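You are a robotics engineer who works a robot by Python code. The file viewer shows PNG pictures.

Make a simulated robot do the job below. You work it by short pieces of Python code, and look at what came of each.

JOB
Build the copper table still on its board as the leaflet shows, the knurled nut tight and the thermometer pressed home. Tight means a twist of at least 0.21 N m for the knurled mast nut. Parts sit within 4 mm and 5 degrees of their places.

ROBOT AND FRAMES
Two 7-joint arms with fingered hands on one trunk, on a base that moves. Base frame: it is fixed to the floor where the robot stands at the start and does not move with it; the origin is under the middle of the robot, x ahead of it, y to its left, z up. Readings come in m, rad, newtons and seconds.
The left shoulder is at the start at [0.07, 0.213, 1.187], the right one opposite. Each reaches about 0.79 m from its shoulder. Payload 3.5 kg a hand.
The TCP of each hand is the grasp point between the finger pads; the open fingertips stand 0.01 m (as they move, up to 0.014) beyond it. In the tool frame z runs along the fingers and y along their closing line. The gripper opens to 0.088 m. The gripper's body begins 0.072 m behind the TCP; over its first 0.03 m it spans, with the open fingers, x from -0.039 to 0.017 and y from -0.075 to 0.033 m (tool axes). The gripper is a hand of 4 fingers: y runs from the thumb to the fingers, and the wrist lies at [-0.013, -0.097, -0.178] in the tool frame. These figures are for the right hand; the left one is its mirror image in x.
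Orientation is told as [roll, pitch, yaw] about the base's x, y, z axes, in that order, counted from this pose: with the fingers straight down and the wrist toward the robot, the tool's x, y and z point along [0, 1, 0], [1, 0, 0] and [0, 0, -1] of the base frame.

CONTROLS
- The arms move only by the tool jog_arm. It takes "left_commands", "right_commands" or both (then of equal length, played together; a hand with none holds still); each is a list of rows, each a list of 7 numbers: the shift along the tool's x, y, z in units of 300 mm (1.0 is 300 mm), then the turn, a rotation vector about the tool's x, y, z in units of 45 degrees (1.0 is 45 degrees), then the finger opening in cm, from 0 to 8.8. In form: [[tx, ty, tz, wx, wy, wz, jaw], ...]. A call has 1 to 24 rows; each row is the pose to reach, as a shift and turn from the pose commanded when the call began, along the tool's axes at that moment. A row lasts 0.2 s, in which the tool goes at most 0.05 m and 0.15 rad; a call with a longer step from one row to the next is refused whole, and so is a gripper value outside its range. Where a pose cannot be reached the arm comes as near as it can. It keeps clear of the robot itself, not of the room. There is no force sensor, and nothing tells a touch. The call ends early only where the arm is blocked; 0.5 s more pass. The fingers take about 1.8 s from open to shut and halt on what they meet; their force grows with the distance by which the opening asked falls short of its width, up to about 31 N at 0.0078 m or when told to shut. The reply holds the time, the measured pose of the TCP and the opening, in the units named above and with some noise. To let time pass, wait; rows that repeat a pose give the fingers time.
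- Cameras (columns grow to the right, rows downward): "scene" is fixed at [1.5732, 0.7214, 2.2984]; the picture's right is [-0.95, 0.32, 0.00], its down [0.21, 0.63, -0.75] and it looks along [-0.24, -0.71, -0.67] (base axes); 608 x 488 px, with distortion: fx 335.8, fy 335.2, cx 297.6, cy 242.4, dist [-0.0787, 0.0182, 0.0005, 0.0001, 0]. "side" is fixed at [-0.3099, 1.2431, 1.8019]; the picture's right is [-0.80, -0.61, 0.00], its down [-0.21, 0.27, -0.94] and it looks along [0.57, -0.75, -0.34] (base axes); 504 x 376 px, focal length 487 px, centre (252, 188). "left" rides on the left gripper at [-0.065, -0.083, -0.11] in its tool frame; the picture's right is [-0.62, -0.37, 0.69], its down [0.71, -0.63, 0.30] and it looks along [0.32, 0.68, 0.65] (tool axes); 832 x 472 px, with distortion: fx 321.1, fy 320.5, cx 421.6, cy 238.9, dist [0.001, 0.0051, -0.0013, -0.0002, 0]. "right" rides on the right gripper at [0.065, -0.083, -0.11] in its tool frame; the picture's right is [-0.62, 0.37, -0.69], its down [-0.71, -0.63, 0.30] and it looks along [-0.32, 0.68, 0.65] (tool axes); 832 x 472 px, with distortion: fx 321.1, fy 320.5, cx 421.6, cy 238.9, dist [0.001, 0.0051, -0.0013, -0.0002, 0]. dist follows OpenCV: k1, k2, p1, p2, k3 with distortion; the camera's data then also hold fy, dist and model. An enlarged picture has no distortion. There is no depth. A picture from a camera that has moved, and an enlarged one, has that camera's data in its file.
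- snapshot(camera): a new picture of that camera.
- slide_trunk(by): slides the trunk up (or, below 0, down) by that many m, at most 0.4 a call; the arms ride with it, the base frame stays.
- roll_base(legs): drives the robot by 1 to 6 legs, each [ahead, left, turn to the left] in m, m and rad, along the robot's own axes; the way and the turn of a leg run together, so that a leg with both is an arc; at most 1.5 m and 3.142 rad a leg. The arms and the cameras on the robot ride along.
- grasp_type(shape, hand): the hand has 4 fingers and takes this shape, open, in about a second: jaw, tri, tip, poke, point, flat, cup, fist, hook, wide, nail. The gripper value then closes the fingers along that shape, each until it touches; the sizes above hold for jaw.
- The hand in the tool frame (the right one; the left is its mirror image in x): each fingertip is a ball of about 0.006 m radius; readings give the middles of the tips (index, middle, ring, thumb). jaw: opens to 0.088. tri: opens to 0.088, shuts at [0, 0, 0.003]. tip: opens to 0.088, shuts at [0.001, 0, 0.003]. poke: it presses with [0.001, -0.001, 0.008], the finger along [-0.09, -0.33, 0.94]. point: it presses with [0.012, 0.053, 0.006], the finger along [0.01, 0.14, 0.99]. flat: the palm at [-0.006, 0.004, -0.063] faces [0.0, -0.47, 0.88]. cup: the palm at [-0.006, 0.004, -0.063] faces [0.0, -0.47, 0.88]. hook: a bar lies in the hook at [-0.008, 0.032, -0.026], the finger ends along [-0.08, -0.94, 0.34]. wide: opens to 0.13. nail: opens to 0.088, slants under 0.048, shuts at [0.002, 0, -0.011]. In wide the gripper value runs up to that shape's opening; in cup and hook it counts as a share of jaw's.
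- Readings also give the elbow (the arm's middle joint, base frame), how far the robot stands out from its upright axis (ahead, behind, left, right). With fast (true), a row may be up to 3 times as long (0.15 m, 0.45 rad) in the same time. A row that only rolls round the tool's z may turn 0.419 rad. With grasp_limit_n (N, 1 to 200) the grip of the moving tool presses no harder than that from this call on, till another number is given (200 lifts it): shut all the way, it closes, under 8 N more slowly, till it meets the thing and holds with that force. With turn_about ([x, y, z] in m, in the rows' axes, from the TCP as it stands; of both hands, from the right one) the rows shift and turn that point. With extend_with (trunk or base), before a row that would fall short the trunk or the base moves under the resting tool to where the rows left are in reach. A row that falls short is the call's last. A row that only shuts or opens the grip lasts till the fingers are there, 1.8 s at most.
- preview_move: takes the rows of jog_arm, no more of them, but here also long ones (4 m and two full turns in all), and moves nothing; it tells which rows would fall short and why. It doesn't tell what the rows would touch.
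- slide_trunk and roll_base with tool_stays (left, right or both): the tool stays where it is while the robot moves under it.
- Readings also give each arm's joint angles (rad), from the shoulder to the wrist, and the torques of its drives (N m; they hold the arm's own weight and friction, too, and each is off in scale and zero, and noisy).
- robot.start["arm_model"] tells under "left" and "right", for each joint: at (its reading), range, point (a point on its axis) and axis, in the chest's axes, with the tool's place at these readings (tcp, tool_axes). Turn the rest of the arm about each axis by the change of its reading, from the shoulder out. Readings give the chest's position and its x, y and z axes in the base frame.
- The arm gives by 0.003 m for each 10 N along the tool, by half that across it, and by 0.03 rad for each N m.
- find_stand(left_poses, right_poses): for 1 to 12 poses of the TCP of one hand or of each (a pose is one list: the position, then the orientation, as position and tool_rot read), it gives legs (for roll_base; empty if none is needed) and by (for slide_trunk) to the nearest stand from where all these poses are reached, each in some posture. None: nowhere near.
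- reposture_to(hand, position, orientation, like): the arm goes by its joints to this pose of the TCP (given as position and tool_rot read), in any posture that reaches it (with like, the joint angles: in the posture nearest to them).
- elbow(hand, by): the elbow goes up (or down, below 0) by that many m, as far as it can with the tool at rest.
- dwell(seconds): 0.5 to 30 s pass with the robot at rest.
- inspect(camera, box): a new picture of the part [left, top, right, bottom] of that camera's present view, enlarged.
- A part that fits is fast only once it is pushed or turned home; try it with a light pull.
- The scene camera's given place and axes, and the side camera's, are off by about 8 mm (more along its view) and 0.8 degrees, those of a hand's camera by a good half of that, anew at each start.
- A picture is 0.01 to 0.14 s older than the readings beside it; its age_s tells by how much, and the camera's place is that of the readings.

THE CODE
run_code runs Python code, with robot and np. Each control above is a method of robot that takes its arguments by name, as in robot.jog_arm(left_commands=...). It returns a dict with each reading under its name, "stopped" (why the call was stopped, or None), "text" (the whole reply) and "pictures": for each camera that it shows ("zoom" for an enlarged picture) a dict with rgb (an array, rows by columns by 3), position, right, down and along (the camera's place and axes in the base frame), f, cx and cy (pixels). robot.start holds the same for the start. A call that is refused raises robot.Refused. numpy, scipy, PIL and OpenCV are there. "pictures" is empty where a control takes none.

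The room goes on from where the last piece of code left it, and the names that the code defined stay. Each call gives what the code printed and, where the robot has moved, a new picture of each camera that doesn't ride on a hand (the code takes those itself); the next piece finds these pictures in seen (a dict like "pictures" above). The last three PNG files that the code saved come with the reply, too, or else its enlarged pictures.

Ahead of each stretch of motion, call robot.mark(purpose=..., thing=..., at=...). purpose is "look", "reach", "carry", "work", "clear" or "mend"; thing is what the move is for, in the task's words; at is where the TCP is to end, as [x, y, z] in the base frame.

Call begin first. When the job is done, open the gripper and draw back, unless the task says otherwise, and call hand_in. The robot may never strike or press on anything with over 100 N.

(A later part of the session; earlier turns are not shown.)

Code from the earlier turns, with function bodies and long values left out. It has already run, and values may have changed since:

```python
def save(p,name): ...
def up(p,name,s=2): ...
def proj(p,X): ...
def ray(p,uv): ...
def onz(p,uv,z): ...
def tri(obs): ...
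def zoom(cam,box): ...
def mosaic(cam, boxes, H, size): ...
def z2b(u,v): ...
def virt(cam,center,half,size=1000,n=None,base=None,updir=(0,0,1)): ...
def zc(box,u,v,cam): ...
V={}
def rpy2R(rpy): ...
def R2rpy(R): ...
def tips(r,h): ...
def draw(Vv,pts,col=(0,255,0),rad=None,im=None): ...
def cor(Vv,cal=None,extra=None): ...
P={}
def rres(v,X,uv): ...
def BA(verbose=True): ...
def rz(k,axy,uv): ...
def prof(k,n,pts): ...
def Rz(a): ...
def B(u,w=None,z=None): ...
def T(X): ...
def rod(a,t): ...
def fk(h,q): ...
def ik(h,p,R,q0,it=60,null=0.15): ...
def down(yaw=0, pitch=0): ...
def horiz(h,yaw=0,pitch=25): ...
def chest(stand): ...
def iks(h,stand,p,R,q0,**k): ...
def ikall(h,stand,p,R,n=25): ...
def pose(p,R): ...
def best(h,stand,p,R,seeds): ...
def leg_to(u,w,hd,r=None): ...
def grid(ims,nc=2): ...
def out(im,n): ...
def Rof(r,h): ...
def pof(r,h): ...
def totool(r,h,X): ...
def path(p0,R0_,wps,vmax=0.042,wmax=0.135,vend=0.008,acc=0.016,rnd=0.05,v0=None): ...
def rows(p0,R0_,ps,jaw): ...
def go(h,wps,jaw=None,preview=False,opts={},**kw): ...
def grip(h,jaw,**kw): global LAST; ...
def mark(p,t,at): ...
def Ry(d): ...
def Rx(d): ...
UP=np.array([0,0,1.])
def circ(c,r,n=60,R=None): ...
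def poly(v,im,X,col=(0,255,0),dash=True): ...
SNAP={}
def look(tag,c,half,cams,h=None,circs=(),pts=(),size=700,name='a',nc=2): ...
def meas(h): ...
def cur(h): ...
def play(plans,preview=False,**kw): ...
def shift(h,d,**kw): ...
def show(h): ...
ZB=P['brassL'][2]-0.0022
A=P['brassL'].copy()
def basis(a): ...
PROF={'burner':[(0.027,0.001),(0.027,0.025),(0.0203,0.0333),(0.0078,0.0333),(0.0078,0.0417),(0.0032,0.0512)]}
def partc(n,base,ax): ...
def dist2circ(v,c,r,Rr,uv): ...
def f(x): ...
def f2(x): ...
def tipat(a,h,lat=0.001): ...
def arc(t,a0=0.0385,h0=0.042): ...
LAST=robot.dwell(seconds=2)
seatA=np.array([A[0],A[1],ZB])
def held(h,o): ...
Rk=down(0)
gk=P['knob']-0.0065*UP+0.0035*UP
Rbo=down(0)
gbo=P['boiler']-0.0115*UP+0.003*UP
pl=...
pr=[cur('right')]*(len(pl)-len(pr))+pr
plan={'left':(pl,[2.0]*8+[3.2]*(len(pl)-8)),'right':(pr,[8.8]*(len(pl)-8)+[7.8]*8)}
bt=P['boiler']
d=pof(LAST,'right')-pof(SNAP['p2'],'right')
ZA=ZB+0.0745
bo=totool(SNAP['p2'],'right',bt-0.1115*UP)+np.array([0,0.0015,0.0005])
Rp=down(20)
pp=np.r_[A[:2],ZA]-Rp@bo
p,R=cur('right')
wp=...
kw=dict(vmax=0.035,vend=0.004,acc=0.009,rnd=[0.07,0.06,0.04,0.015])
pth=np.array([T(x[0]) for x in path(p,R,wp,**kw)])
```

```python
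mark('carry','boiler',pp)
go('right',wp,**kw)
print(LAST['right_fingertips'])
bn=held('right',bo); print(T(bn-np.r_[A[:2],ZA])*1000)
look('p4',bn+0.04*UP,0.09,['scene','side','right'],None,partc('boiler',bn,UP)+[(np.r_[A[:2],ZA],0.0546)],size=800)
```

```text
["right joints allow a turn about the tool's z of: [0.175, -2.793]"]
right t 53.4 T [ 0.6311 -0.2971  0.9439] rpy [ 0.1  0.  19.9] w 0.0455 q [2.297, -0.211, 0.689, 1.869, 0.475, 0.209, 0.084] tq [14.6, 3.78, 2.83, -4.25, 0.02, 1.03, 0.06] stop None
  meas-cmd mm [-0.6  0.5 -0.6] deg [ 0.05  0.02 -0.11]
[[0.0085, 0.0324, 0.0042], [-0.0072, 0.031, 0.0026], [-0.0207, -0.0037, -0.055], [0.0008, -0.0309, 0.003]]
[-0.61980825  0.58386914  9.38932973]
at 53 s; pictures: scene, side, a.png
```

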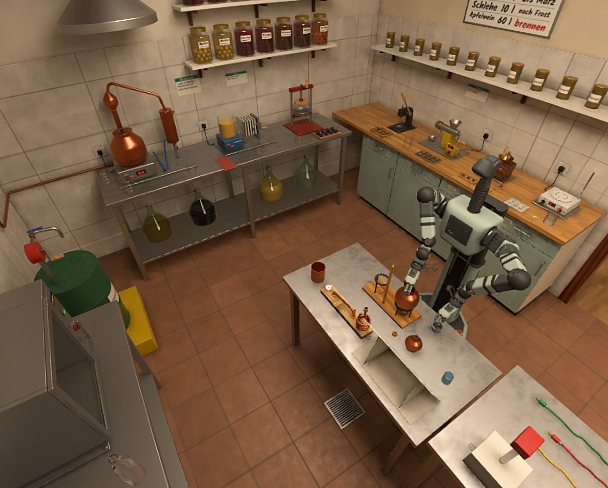

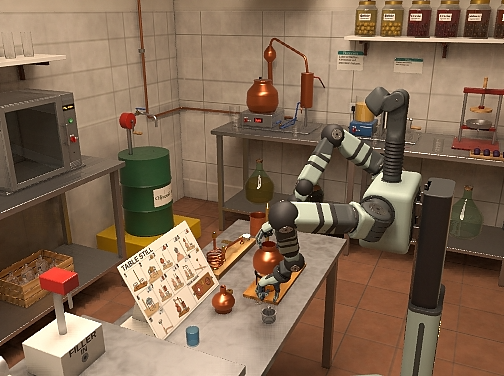

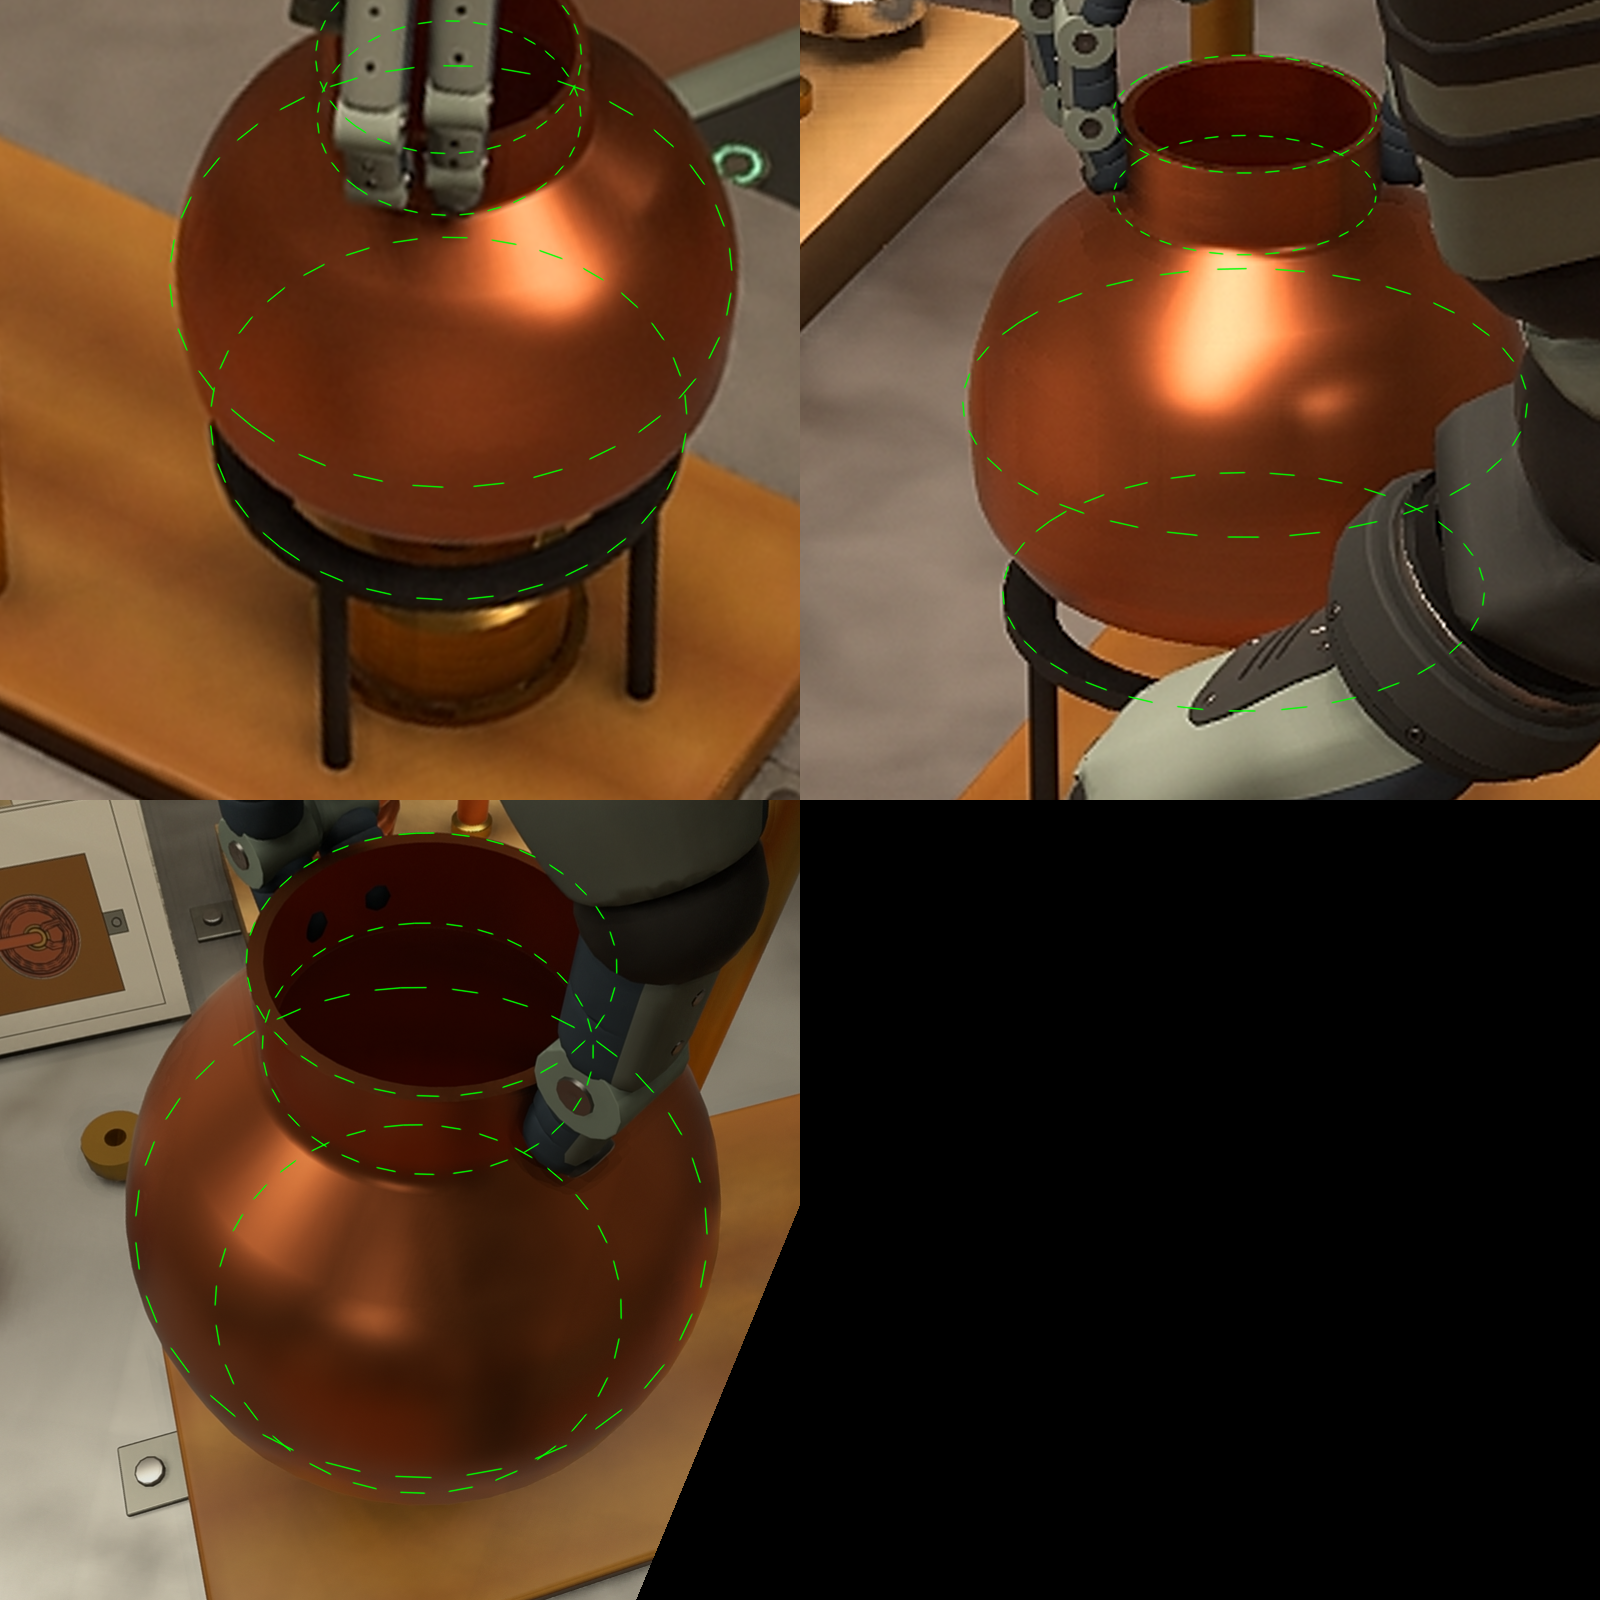

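```python
p,R=cur('right')
go('right',[(p+B(0.0015,-0.001,-0.005),R),(p+B(0.0015,-0.001,-0.0135),R)],vmax=0.004,vend=0.002,acc=0.003,rnd=0.003)
bn=held('right',bo); print(T(bn-np.r_[A[:2],ZA])*1000)
look('p5',bn+0.05*UP,0.09,['scene','side'],None,partc('boiler',np.r_[A[:2],bn[2]],UP)+[(np.r_[A[:2],ZA],0.0546)],size=800)
```

```text
["right joints allow a turn about the tool's z of: [0.175, -2.793]"]
right t 54.7 T [ 0.6324 -0.2991  0.9317] rpy [ 0.1  0.  19.9] w 0.0455 q [2.26, -0.222, 0.668, 1.857, 0.466, 0.239, 0.079] tq [14.42, 3.29, 3.13, -4.12, 0.03, 0.93, 0.01] stop None
  meas-cmd mm [-0.8 -0.4  0.7] deg [ 0.05  0.02 -0.11]
[ 0.69022106 -1.34844119 -2.81067027]
at 55 s; pictures: scene, side, a.png
```

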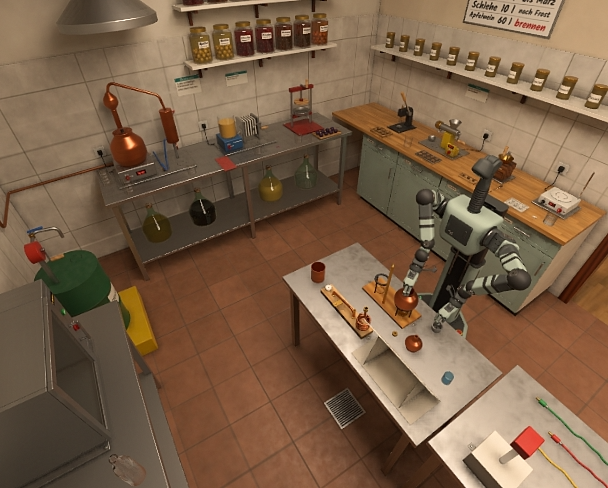

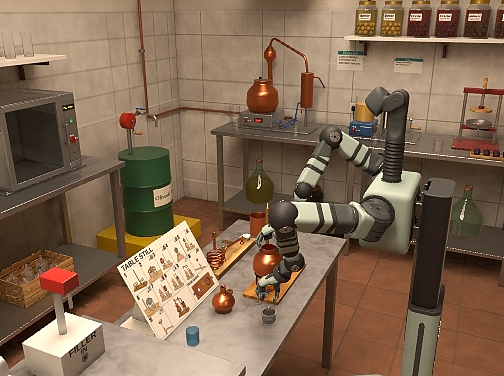

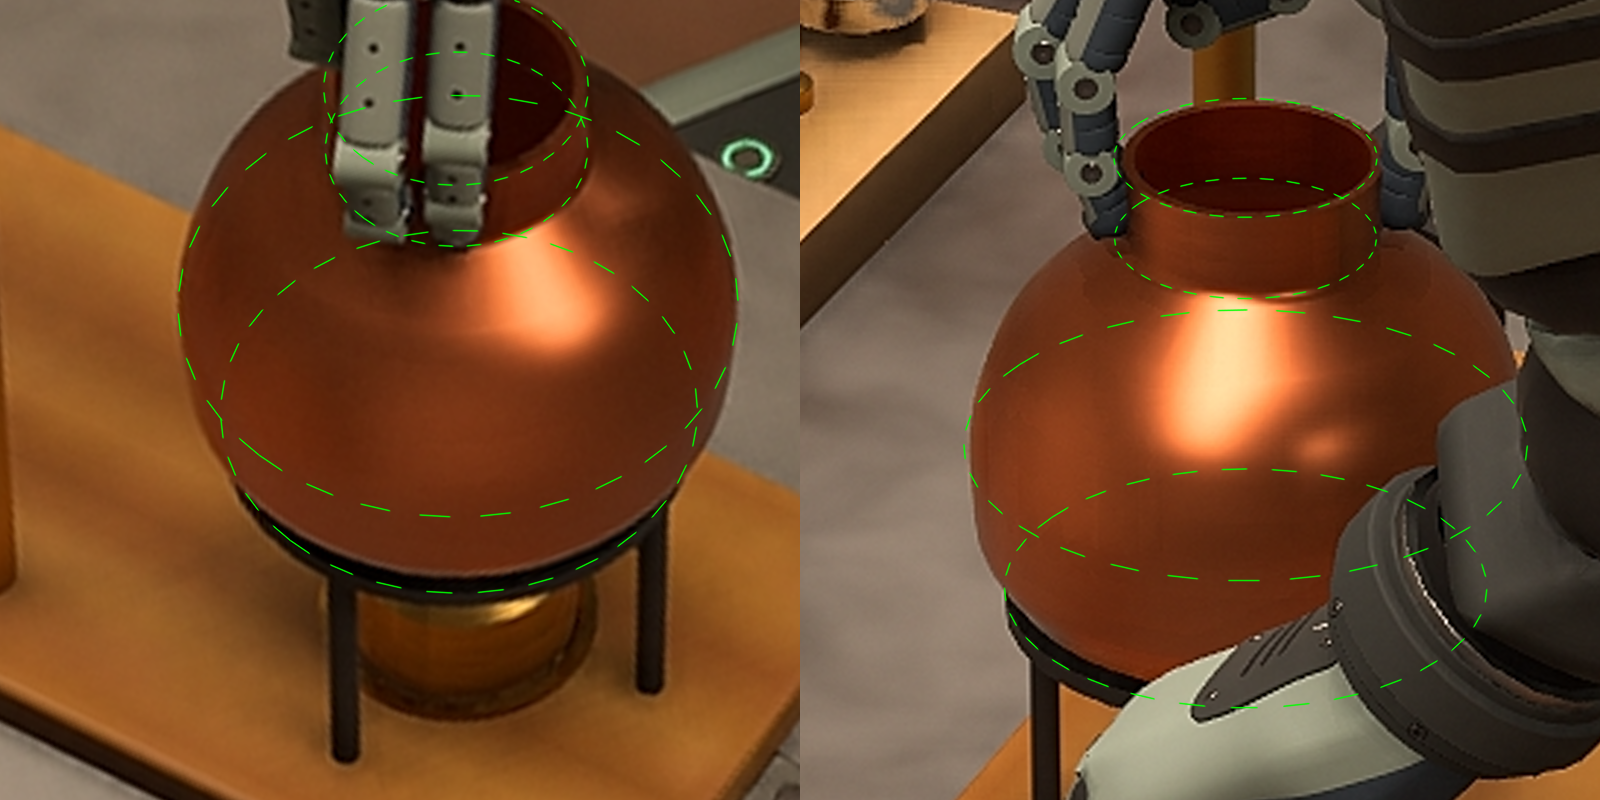

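```python
for i in range(3):
    shift('right',-0.0025*UP,vmax=0.003,vend=0.002,acc=0.003)
    if LAST['right_joint torques'][5]<0.6: break
bn=held('right',bo); print(T(bn-np.r_[A[:2],ZA])*1000)
```

```text
["right joints allow a turn about the tool's z of: [0.175, -2.793]"]
right t 55.3 T [ 0.6297 -0.299   0.9283] rpy [ 0.1 -0.1 19.9] w 0.0455 q [2.255, -0.225, 0.667, 1.859, 0.466, 0.246, 0.08] tq [14.92, 3.18, 2.96, -3.35, -0.03, 0.8, 0.0] stop None
  meas-cmd mm [-3.4 -0.4 -0.2] deg [ 0.09 -0.09 -0.11]
["right joints allow a turn about the tool's z of: [0.175, -2.793]"]
right t 55.7 T [ 0.6325 -0.2984  0.9285] rpy [ 0.1 -0.1 19.9] w 0.0455 q [2.25, -0.225, 0.663, 1.852, 0.464, 0.246, 0.077] tq [12.87, 2.62, 2.34, -3.06, -0.2, 0.44, -0.09] stop None
  meas-cmd mm [-0.6  0.2  2.5] deg [ 0.09 -0.09 -0.11]
[ 1.03718442 -0.59502817 -6.00587636]
at 56 s; pictures: scene, side
```

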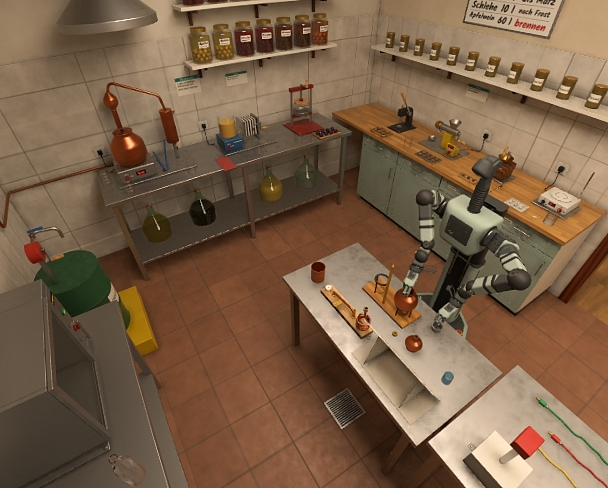

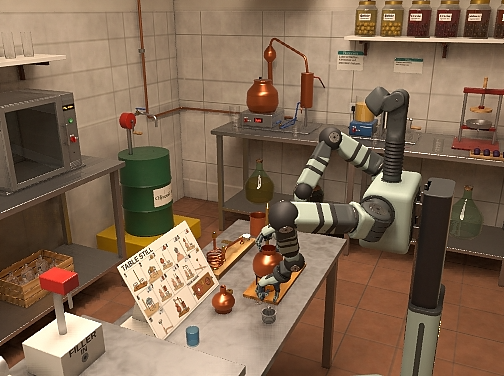

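```python
park=B(0.62,-0.72,1.02)
mark('clear','boiler',park)
grip('right',7.4)
p,R=cur('right')
wp=[(p+0.045*UP,R,0.02),(B(0.585,-0.38,1.0),R),(B(0.585,-0.52,1.02),down(5)),(park,down(0))]
go('right',wp,vmax=0.042,vend=0.008,acc=0.014,rnd=[0.015,0.04,0.05])
ZN=ZA-0.006+0.1115
neck=np.r_[A[:2],ZN]
look('p6',neck-0.03*UP,0.08,['scene','side'],None,partc('boiler',neck-0.1115*UP,UP),size=800,name='b')
kt=P['knob']
PROF['basket']=[(0.0217,0),(0.025,0.004),(0.0287,0.035),(0.0085,0.0464),(0.0085,0.0566),(0.006,0.0586)]
look('k1',kt,0.05,['scene','side','left'],'left',partc('basket',kt-0.0586*UP,UP))
```

```text
right t 57.4 T [ 0.6327 -0.2981  0.926 ] rpy [ 0.1 -0.1 19.9] w 0.0774 q [2.244, -0.227, 0.661, 1.852, 0.463, 0.25, 0.077] tq [12.79, 2.97, 2.47, -2.85, -0.01, 0.28, -0.11] stop None
[[7.1, 40.5, 5.0], [-8.1, 42.6, 2.4], [-20.4, -6.2, -46.7], [0.4, -43.7, 2.0]]
["right joints allow a turn about the tool's z of: [4.189, -3.665]"]
right t 60.7 T [ 0.6189 -0.7232  1.0215] rpy [-0.1  0.   0.1] w 0.0745 q [2.915, 0.822, -0.105, 2.08, 0.396, 0.016, -0.742] tq [8.2, -9.74, 4.71, -2.26, -0.66, 0.4, 0.01] stop None
  meas-cmd mm [-1.1 -3.2  1.5] deg [-0.06 -0.    0.06]
at 61 s; pictures: scene, side, b.png, a.png
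```

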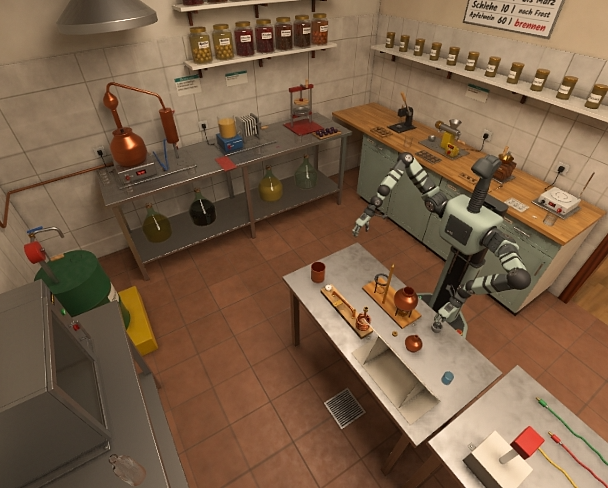

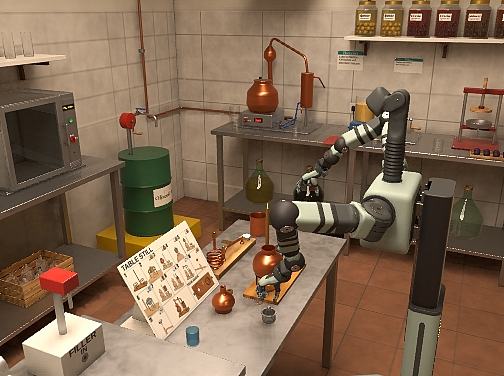

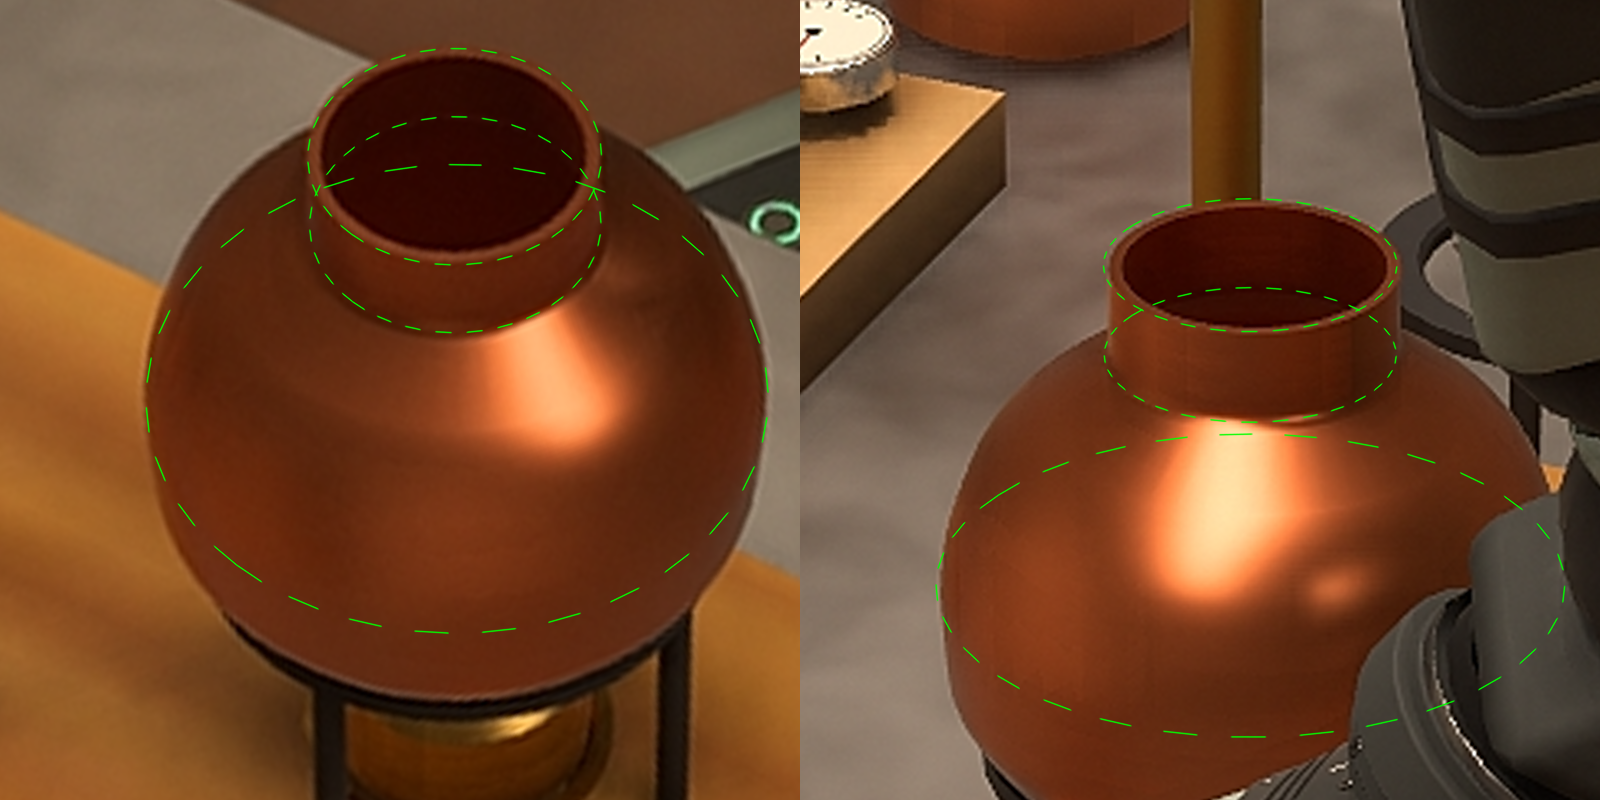

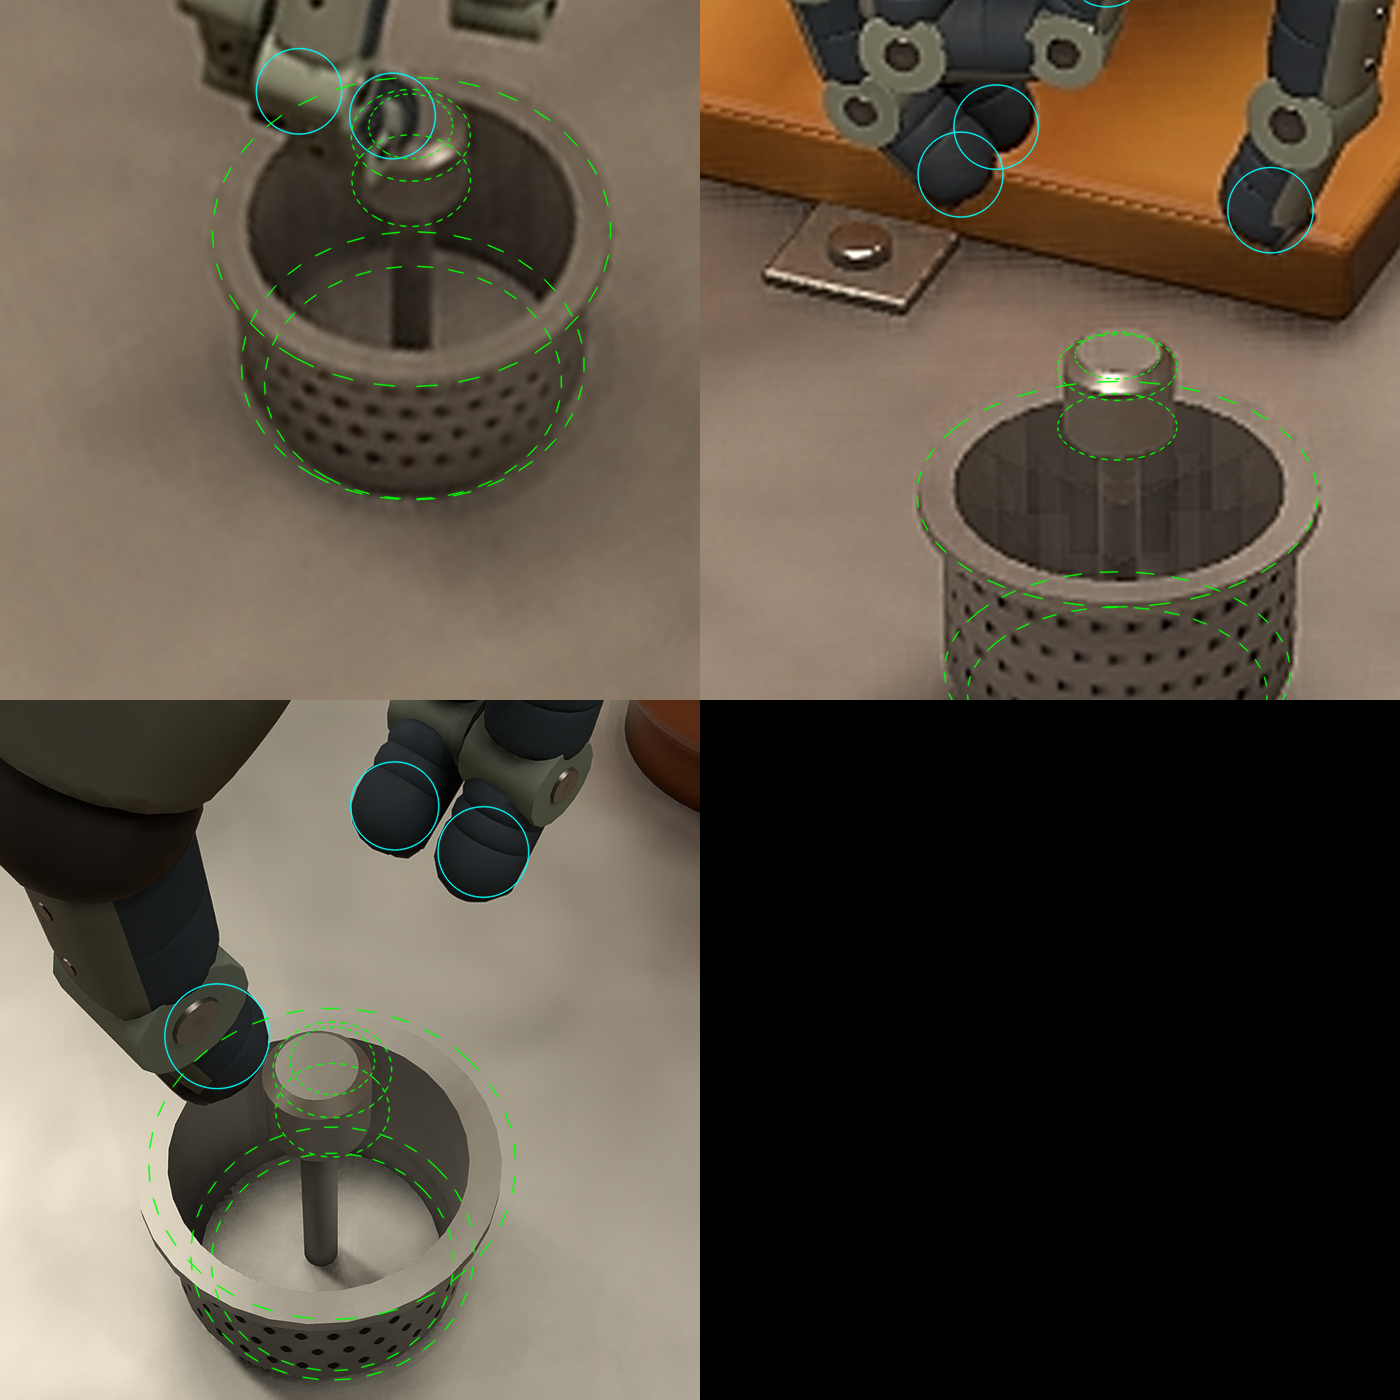

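```python
k2=onz(cor(V['k1','left']),(317,366),kt[2]); print(T(k2-kt)*1000, T(k2-pof(LAST,'left'))*1000)
tgt=0.5*(k2+kt)+B(0,0.001,0)-0.0075*UP+0.0035*UP
mark('reach','basket',tgt)
go('left',[(tgt+0.015*UP,Rk),(tgt,Rk)],vmax=0.014,vend=0.003,acc=0.005,rnd=0.01)
look('k2',kt,0.05,['side','left'],'left',partc('basket',kt-0.0586*UP,UP))
```

```text
[-2.18789717  0.95895522  0.        ] [ -1.74299838   1.68996004 -31.9293949 ]
["left joints allow a turn about the tool's z of: [3.491, 0.0]"]
left t 62.8 T [ 0.5538 -0.1163  0.7966] rpy [ 0.2 -0.1  0.1] w 0.0315 q [1.833, 0.773, 0.4, 2.203, 0.194, 0.901, -0.689] tq [14.11, -1.1, 2.13, 1.43, -0.47, 0.38, 0.08] stop None
  meas-cmd mm [ 0.2 -0.4  0.6] deg [ 0.17 -0.06  0.12]
at 63 s; pictures: scene, side, a.png
```

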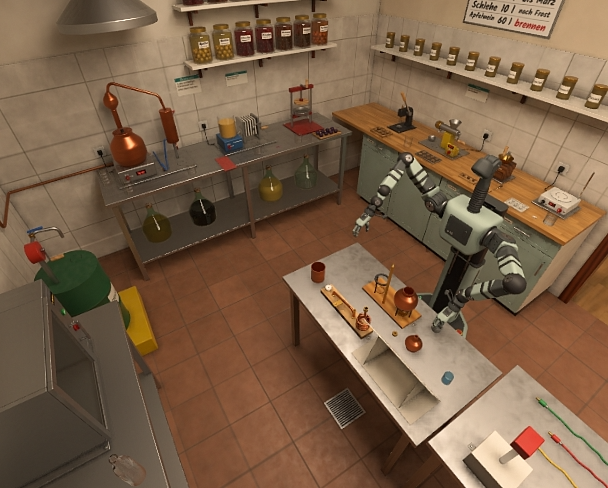

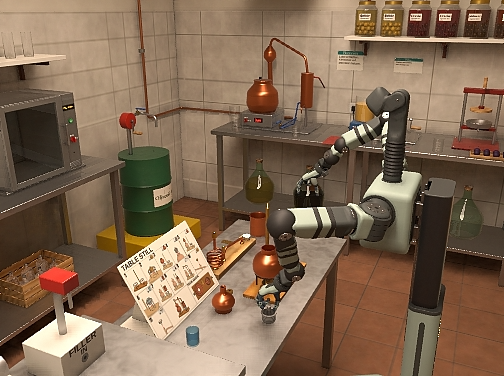

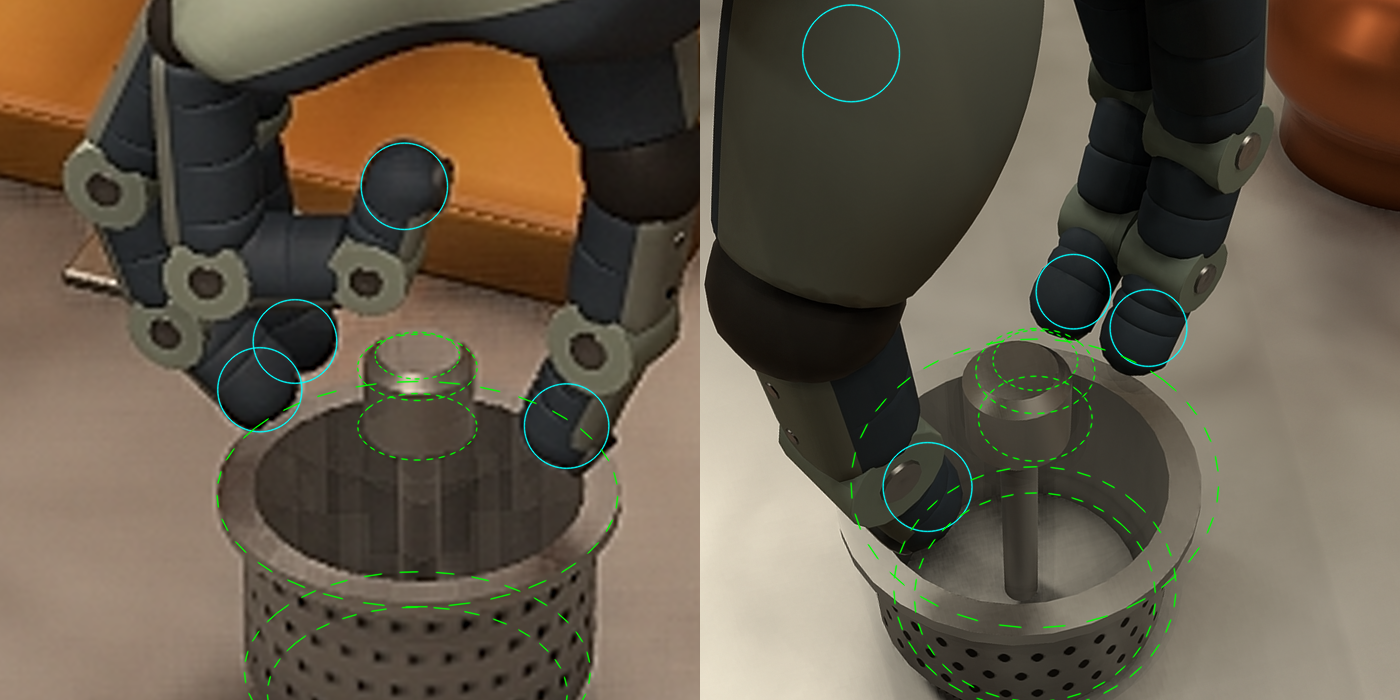

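```python
grip('left',0,grasp_limit_n=10); SNAP['k3']=LAST
mark('carry','basket',neck+0.025*UP)
shift('left',0.012*UP,vmax=0.006,vend=0.003,acc=0.003)
print(LAST['left_fingertips'])
d=pof(LAST,'left')-pof(SNAP['k3'],'left')
look('k4',kt-0.01*UP,0.05,['scene','side','left'],'left',partc('basket',kt+d-0.0586*UP,UP))
```

```text
left t 64.7 T [ 0.5537 -0.1163  0.7965] rpy [ 0.2 -0.1  0.1] w 0.0093 q [1.833, 0.773, 0.4, 2.203, 0.194, 0.901, -0.691] tq [15.17, -1.57, 2.13, 1.53, -0.49, 0.39, 0.14] stop None
[[-7.8, 9.9, 4.4], [8.1, 9.6, 3.7], [21.4, -5.4, -50.8], [-0.2, -11.6, 2.3]]
["left joints allow a turn about the tool's z of: [3.491, 0.0]"]
left t 65.9 T [ 0.5548 -0.1149  0.8089] rpy [ 0.2 -0.1  0.1] w 0.0092 q [1.874, 0.796, 0.415, 2.232, 0.26, 0.89, -0.661] tq [15.42, -1.46, 2.82, 1.28, -0.48, 0.37, 0.11] stop None
  meas-cmd mm [1.3 1.  0.9] deg [ 0.17 -0.06  0.12]
[[-0.0072, 0.0099, 0.0042], [0.0081, 0.0096, 0.0037], [0.0209, -0.0044, -0.0535], [-0.0002, -0.0116, 0.0023]]
at 66 s; pictures: scene, side, a.png
```

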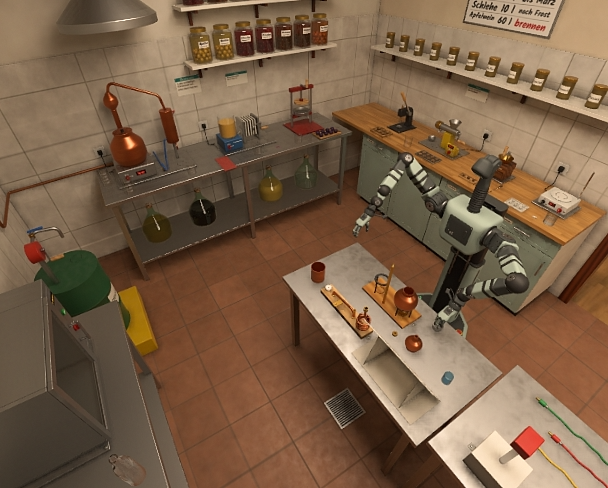

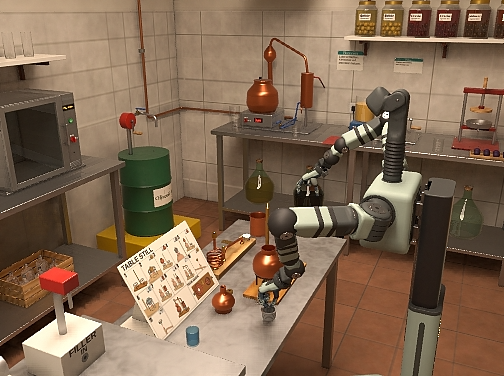

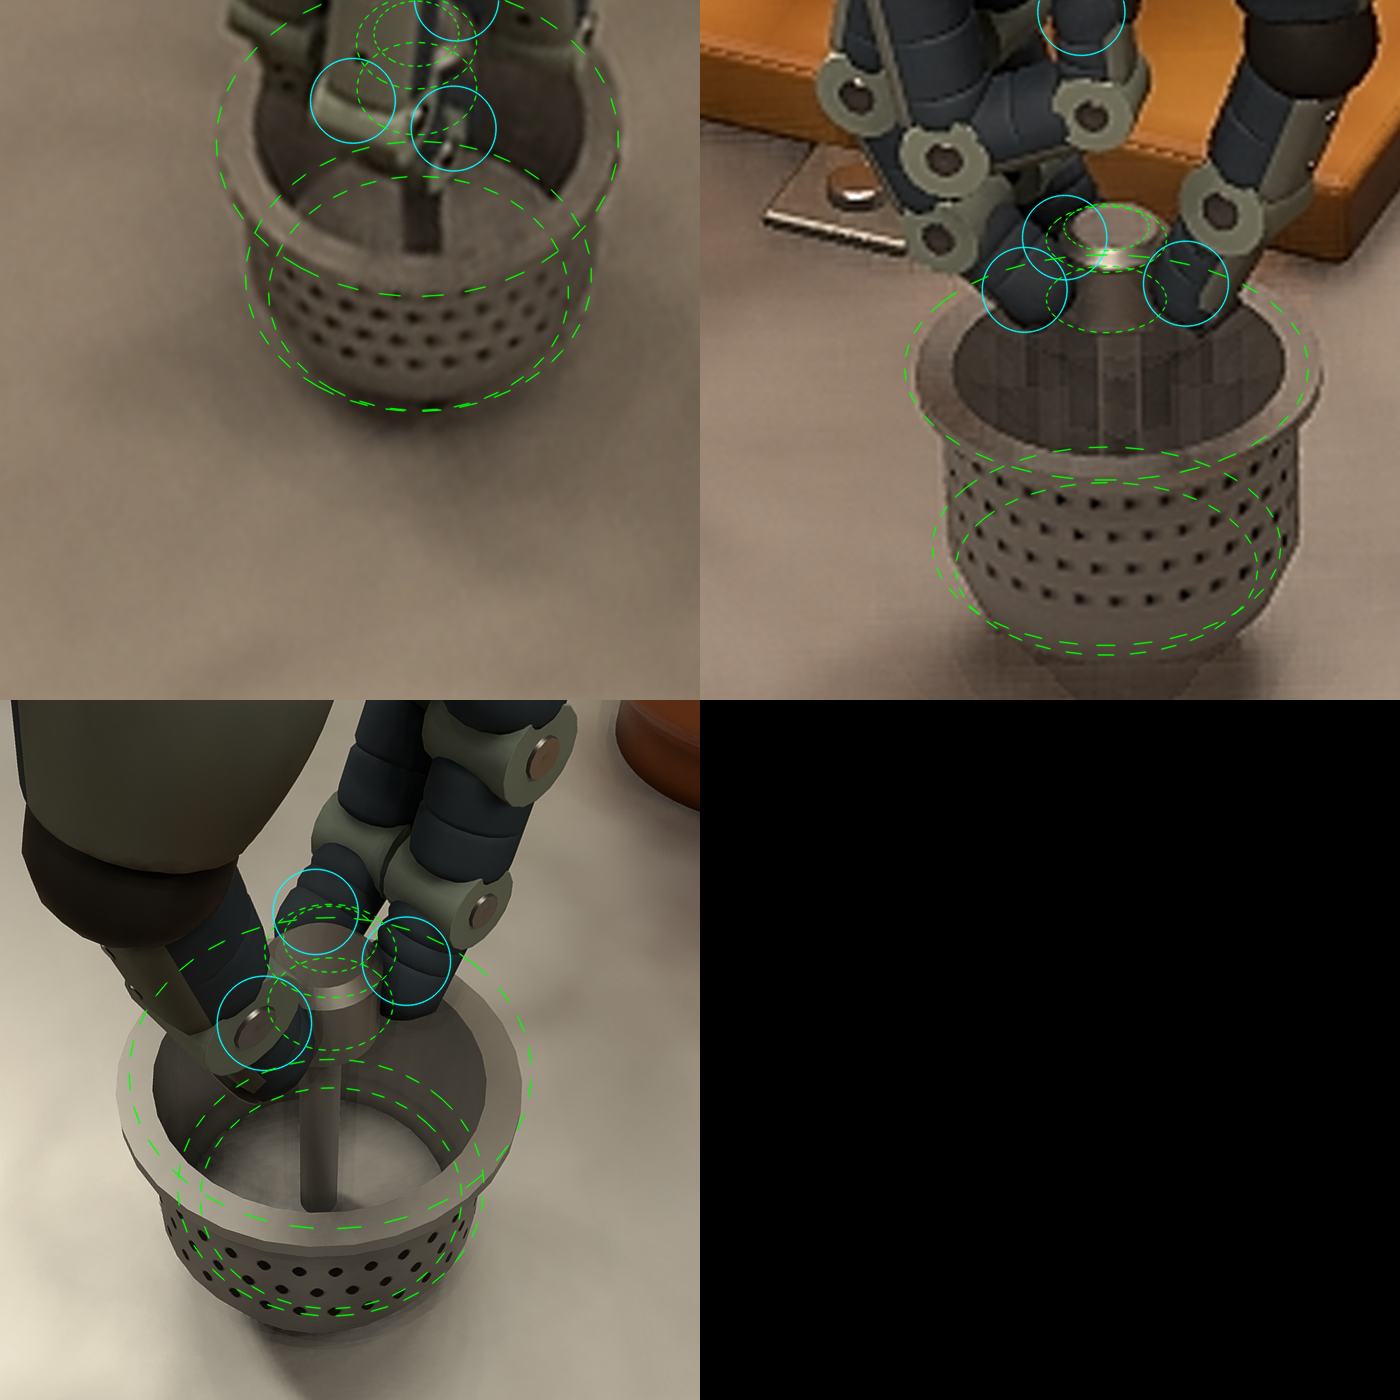

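```python
bo=totool(LAST,'left',kt+d-0.0586*UP+B(-0.002,-0.0005,0)); print(bo*1000)
neck=np.r_[A[:2],ZN]+B(-0.0005,-0.0003,0)
pk=neck-Rk@bo
p,R=cur('left')
mark('carry','basket',pk-0.033*UP)
go('left',[(p+B(0.02,-0.01,0.22),Rk),(pk+0.04*UP,Rk),(pk+0.006*UP,Rk,0.012)],vmax=0.04,vend=0.003,acc=0.01,rnd=[0.09,0.022])
bn=held('left',bo); print(T(bn-neck)*1000)
look('k5',neck+0.015*UP,0.055,['scene','side','left'],None,partc('basket',bn,UP)+[(neck,0.029)])
```

```text
[-1.78756849 -1.10613876 55.12320169]
["left joints allow a turn about the tool's z of: [3.665, -1.222]"]
left t 69.6 T [ 0.6353 -0.2954  0.9985] rpy [ 0.2 -0.1  0.1] w 0.0092 q [2.367, 0.105, 0.815, 2.049, 0.84, 0.178, 0.248] tq [17.81, 3.3, 1.91, -1.77, 0.2, 0.55, 0.11] stop None
  meas-cmd mm [0.7 0.2 0.7] deg [ 0.23 -0.06  0.12]
[0.7971263  0.42086815 6.65179719]
at 70 s; pictures: scene, side, a.png
```

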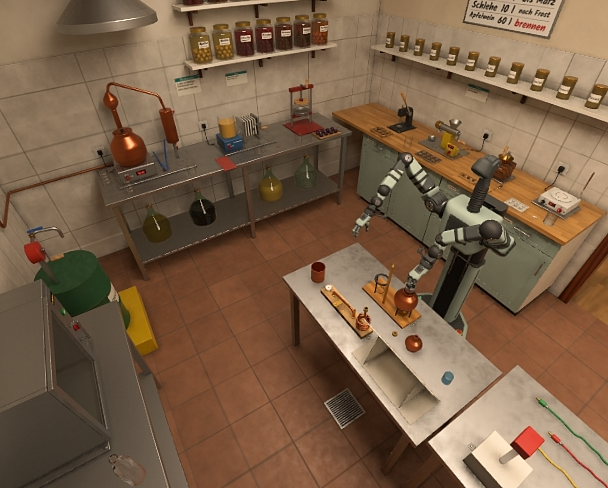

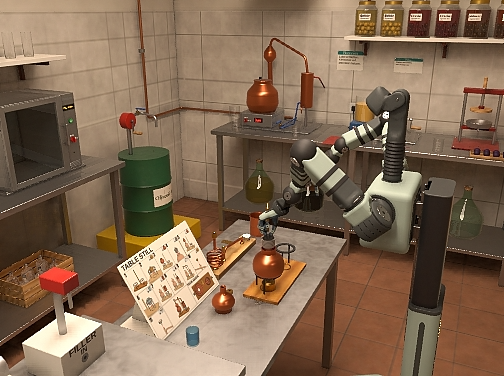

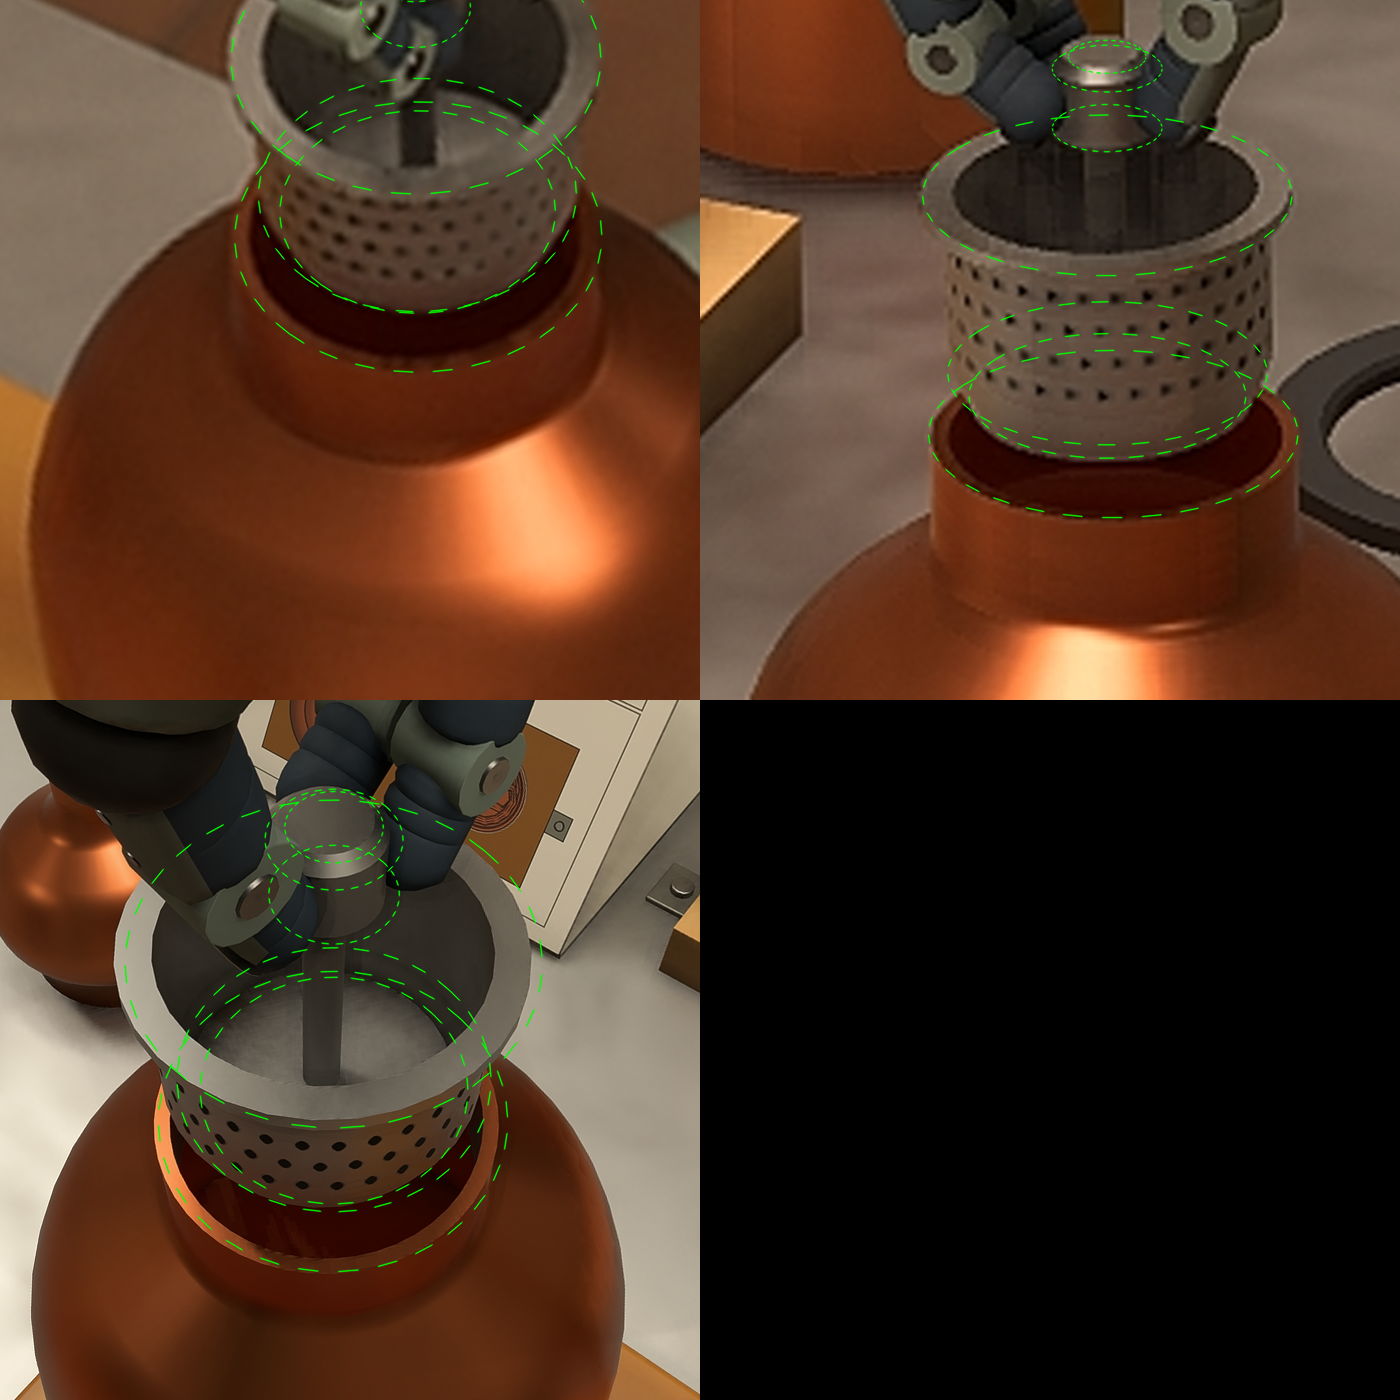

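```python
p,R=cur('left')
go('left',[(p+B(-0.0005,-0.0003,-0.006),R),(p+B(-0.0005,-0.0003,-0.0405),R)],vmax=0.008,vend=0.002,acc=0.003,rnd=0.003)
bn=held('left',bo); print(T(bn-neck)*1000)
look('k6',neck+0.005*UP,0.05,['scene','side'],None,partc('basket',bn,UP)[2:]+[(neck,0.029)])
```

```text
["left joints allow a turn about the tool's z of: [3.665, -1.222]"]
left t 71.5 T [ 0.6339 -0.2964  0.9583] rpy [ 0.2 -0.1  0.1] w 0.0092 q [2.267, 0.065, 0.766, 2.037, 0.812, 0.283, 0.269] tq [16.57, 3.6, 1.39, -1.36, 0.4, 0.54, 0.08] stop None
  meas-cmd mm [-0.1 -0.5  1. ] deg [ 0.17 -0.06  0.12]
[ -0.5598548   -0.66299508 -33.54660819]
at 71 s; pictures: scene, side, a.png
```

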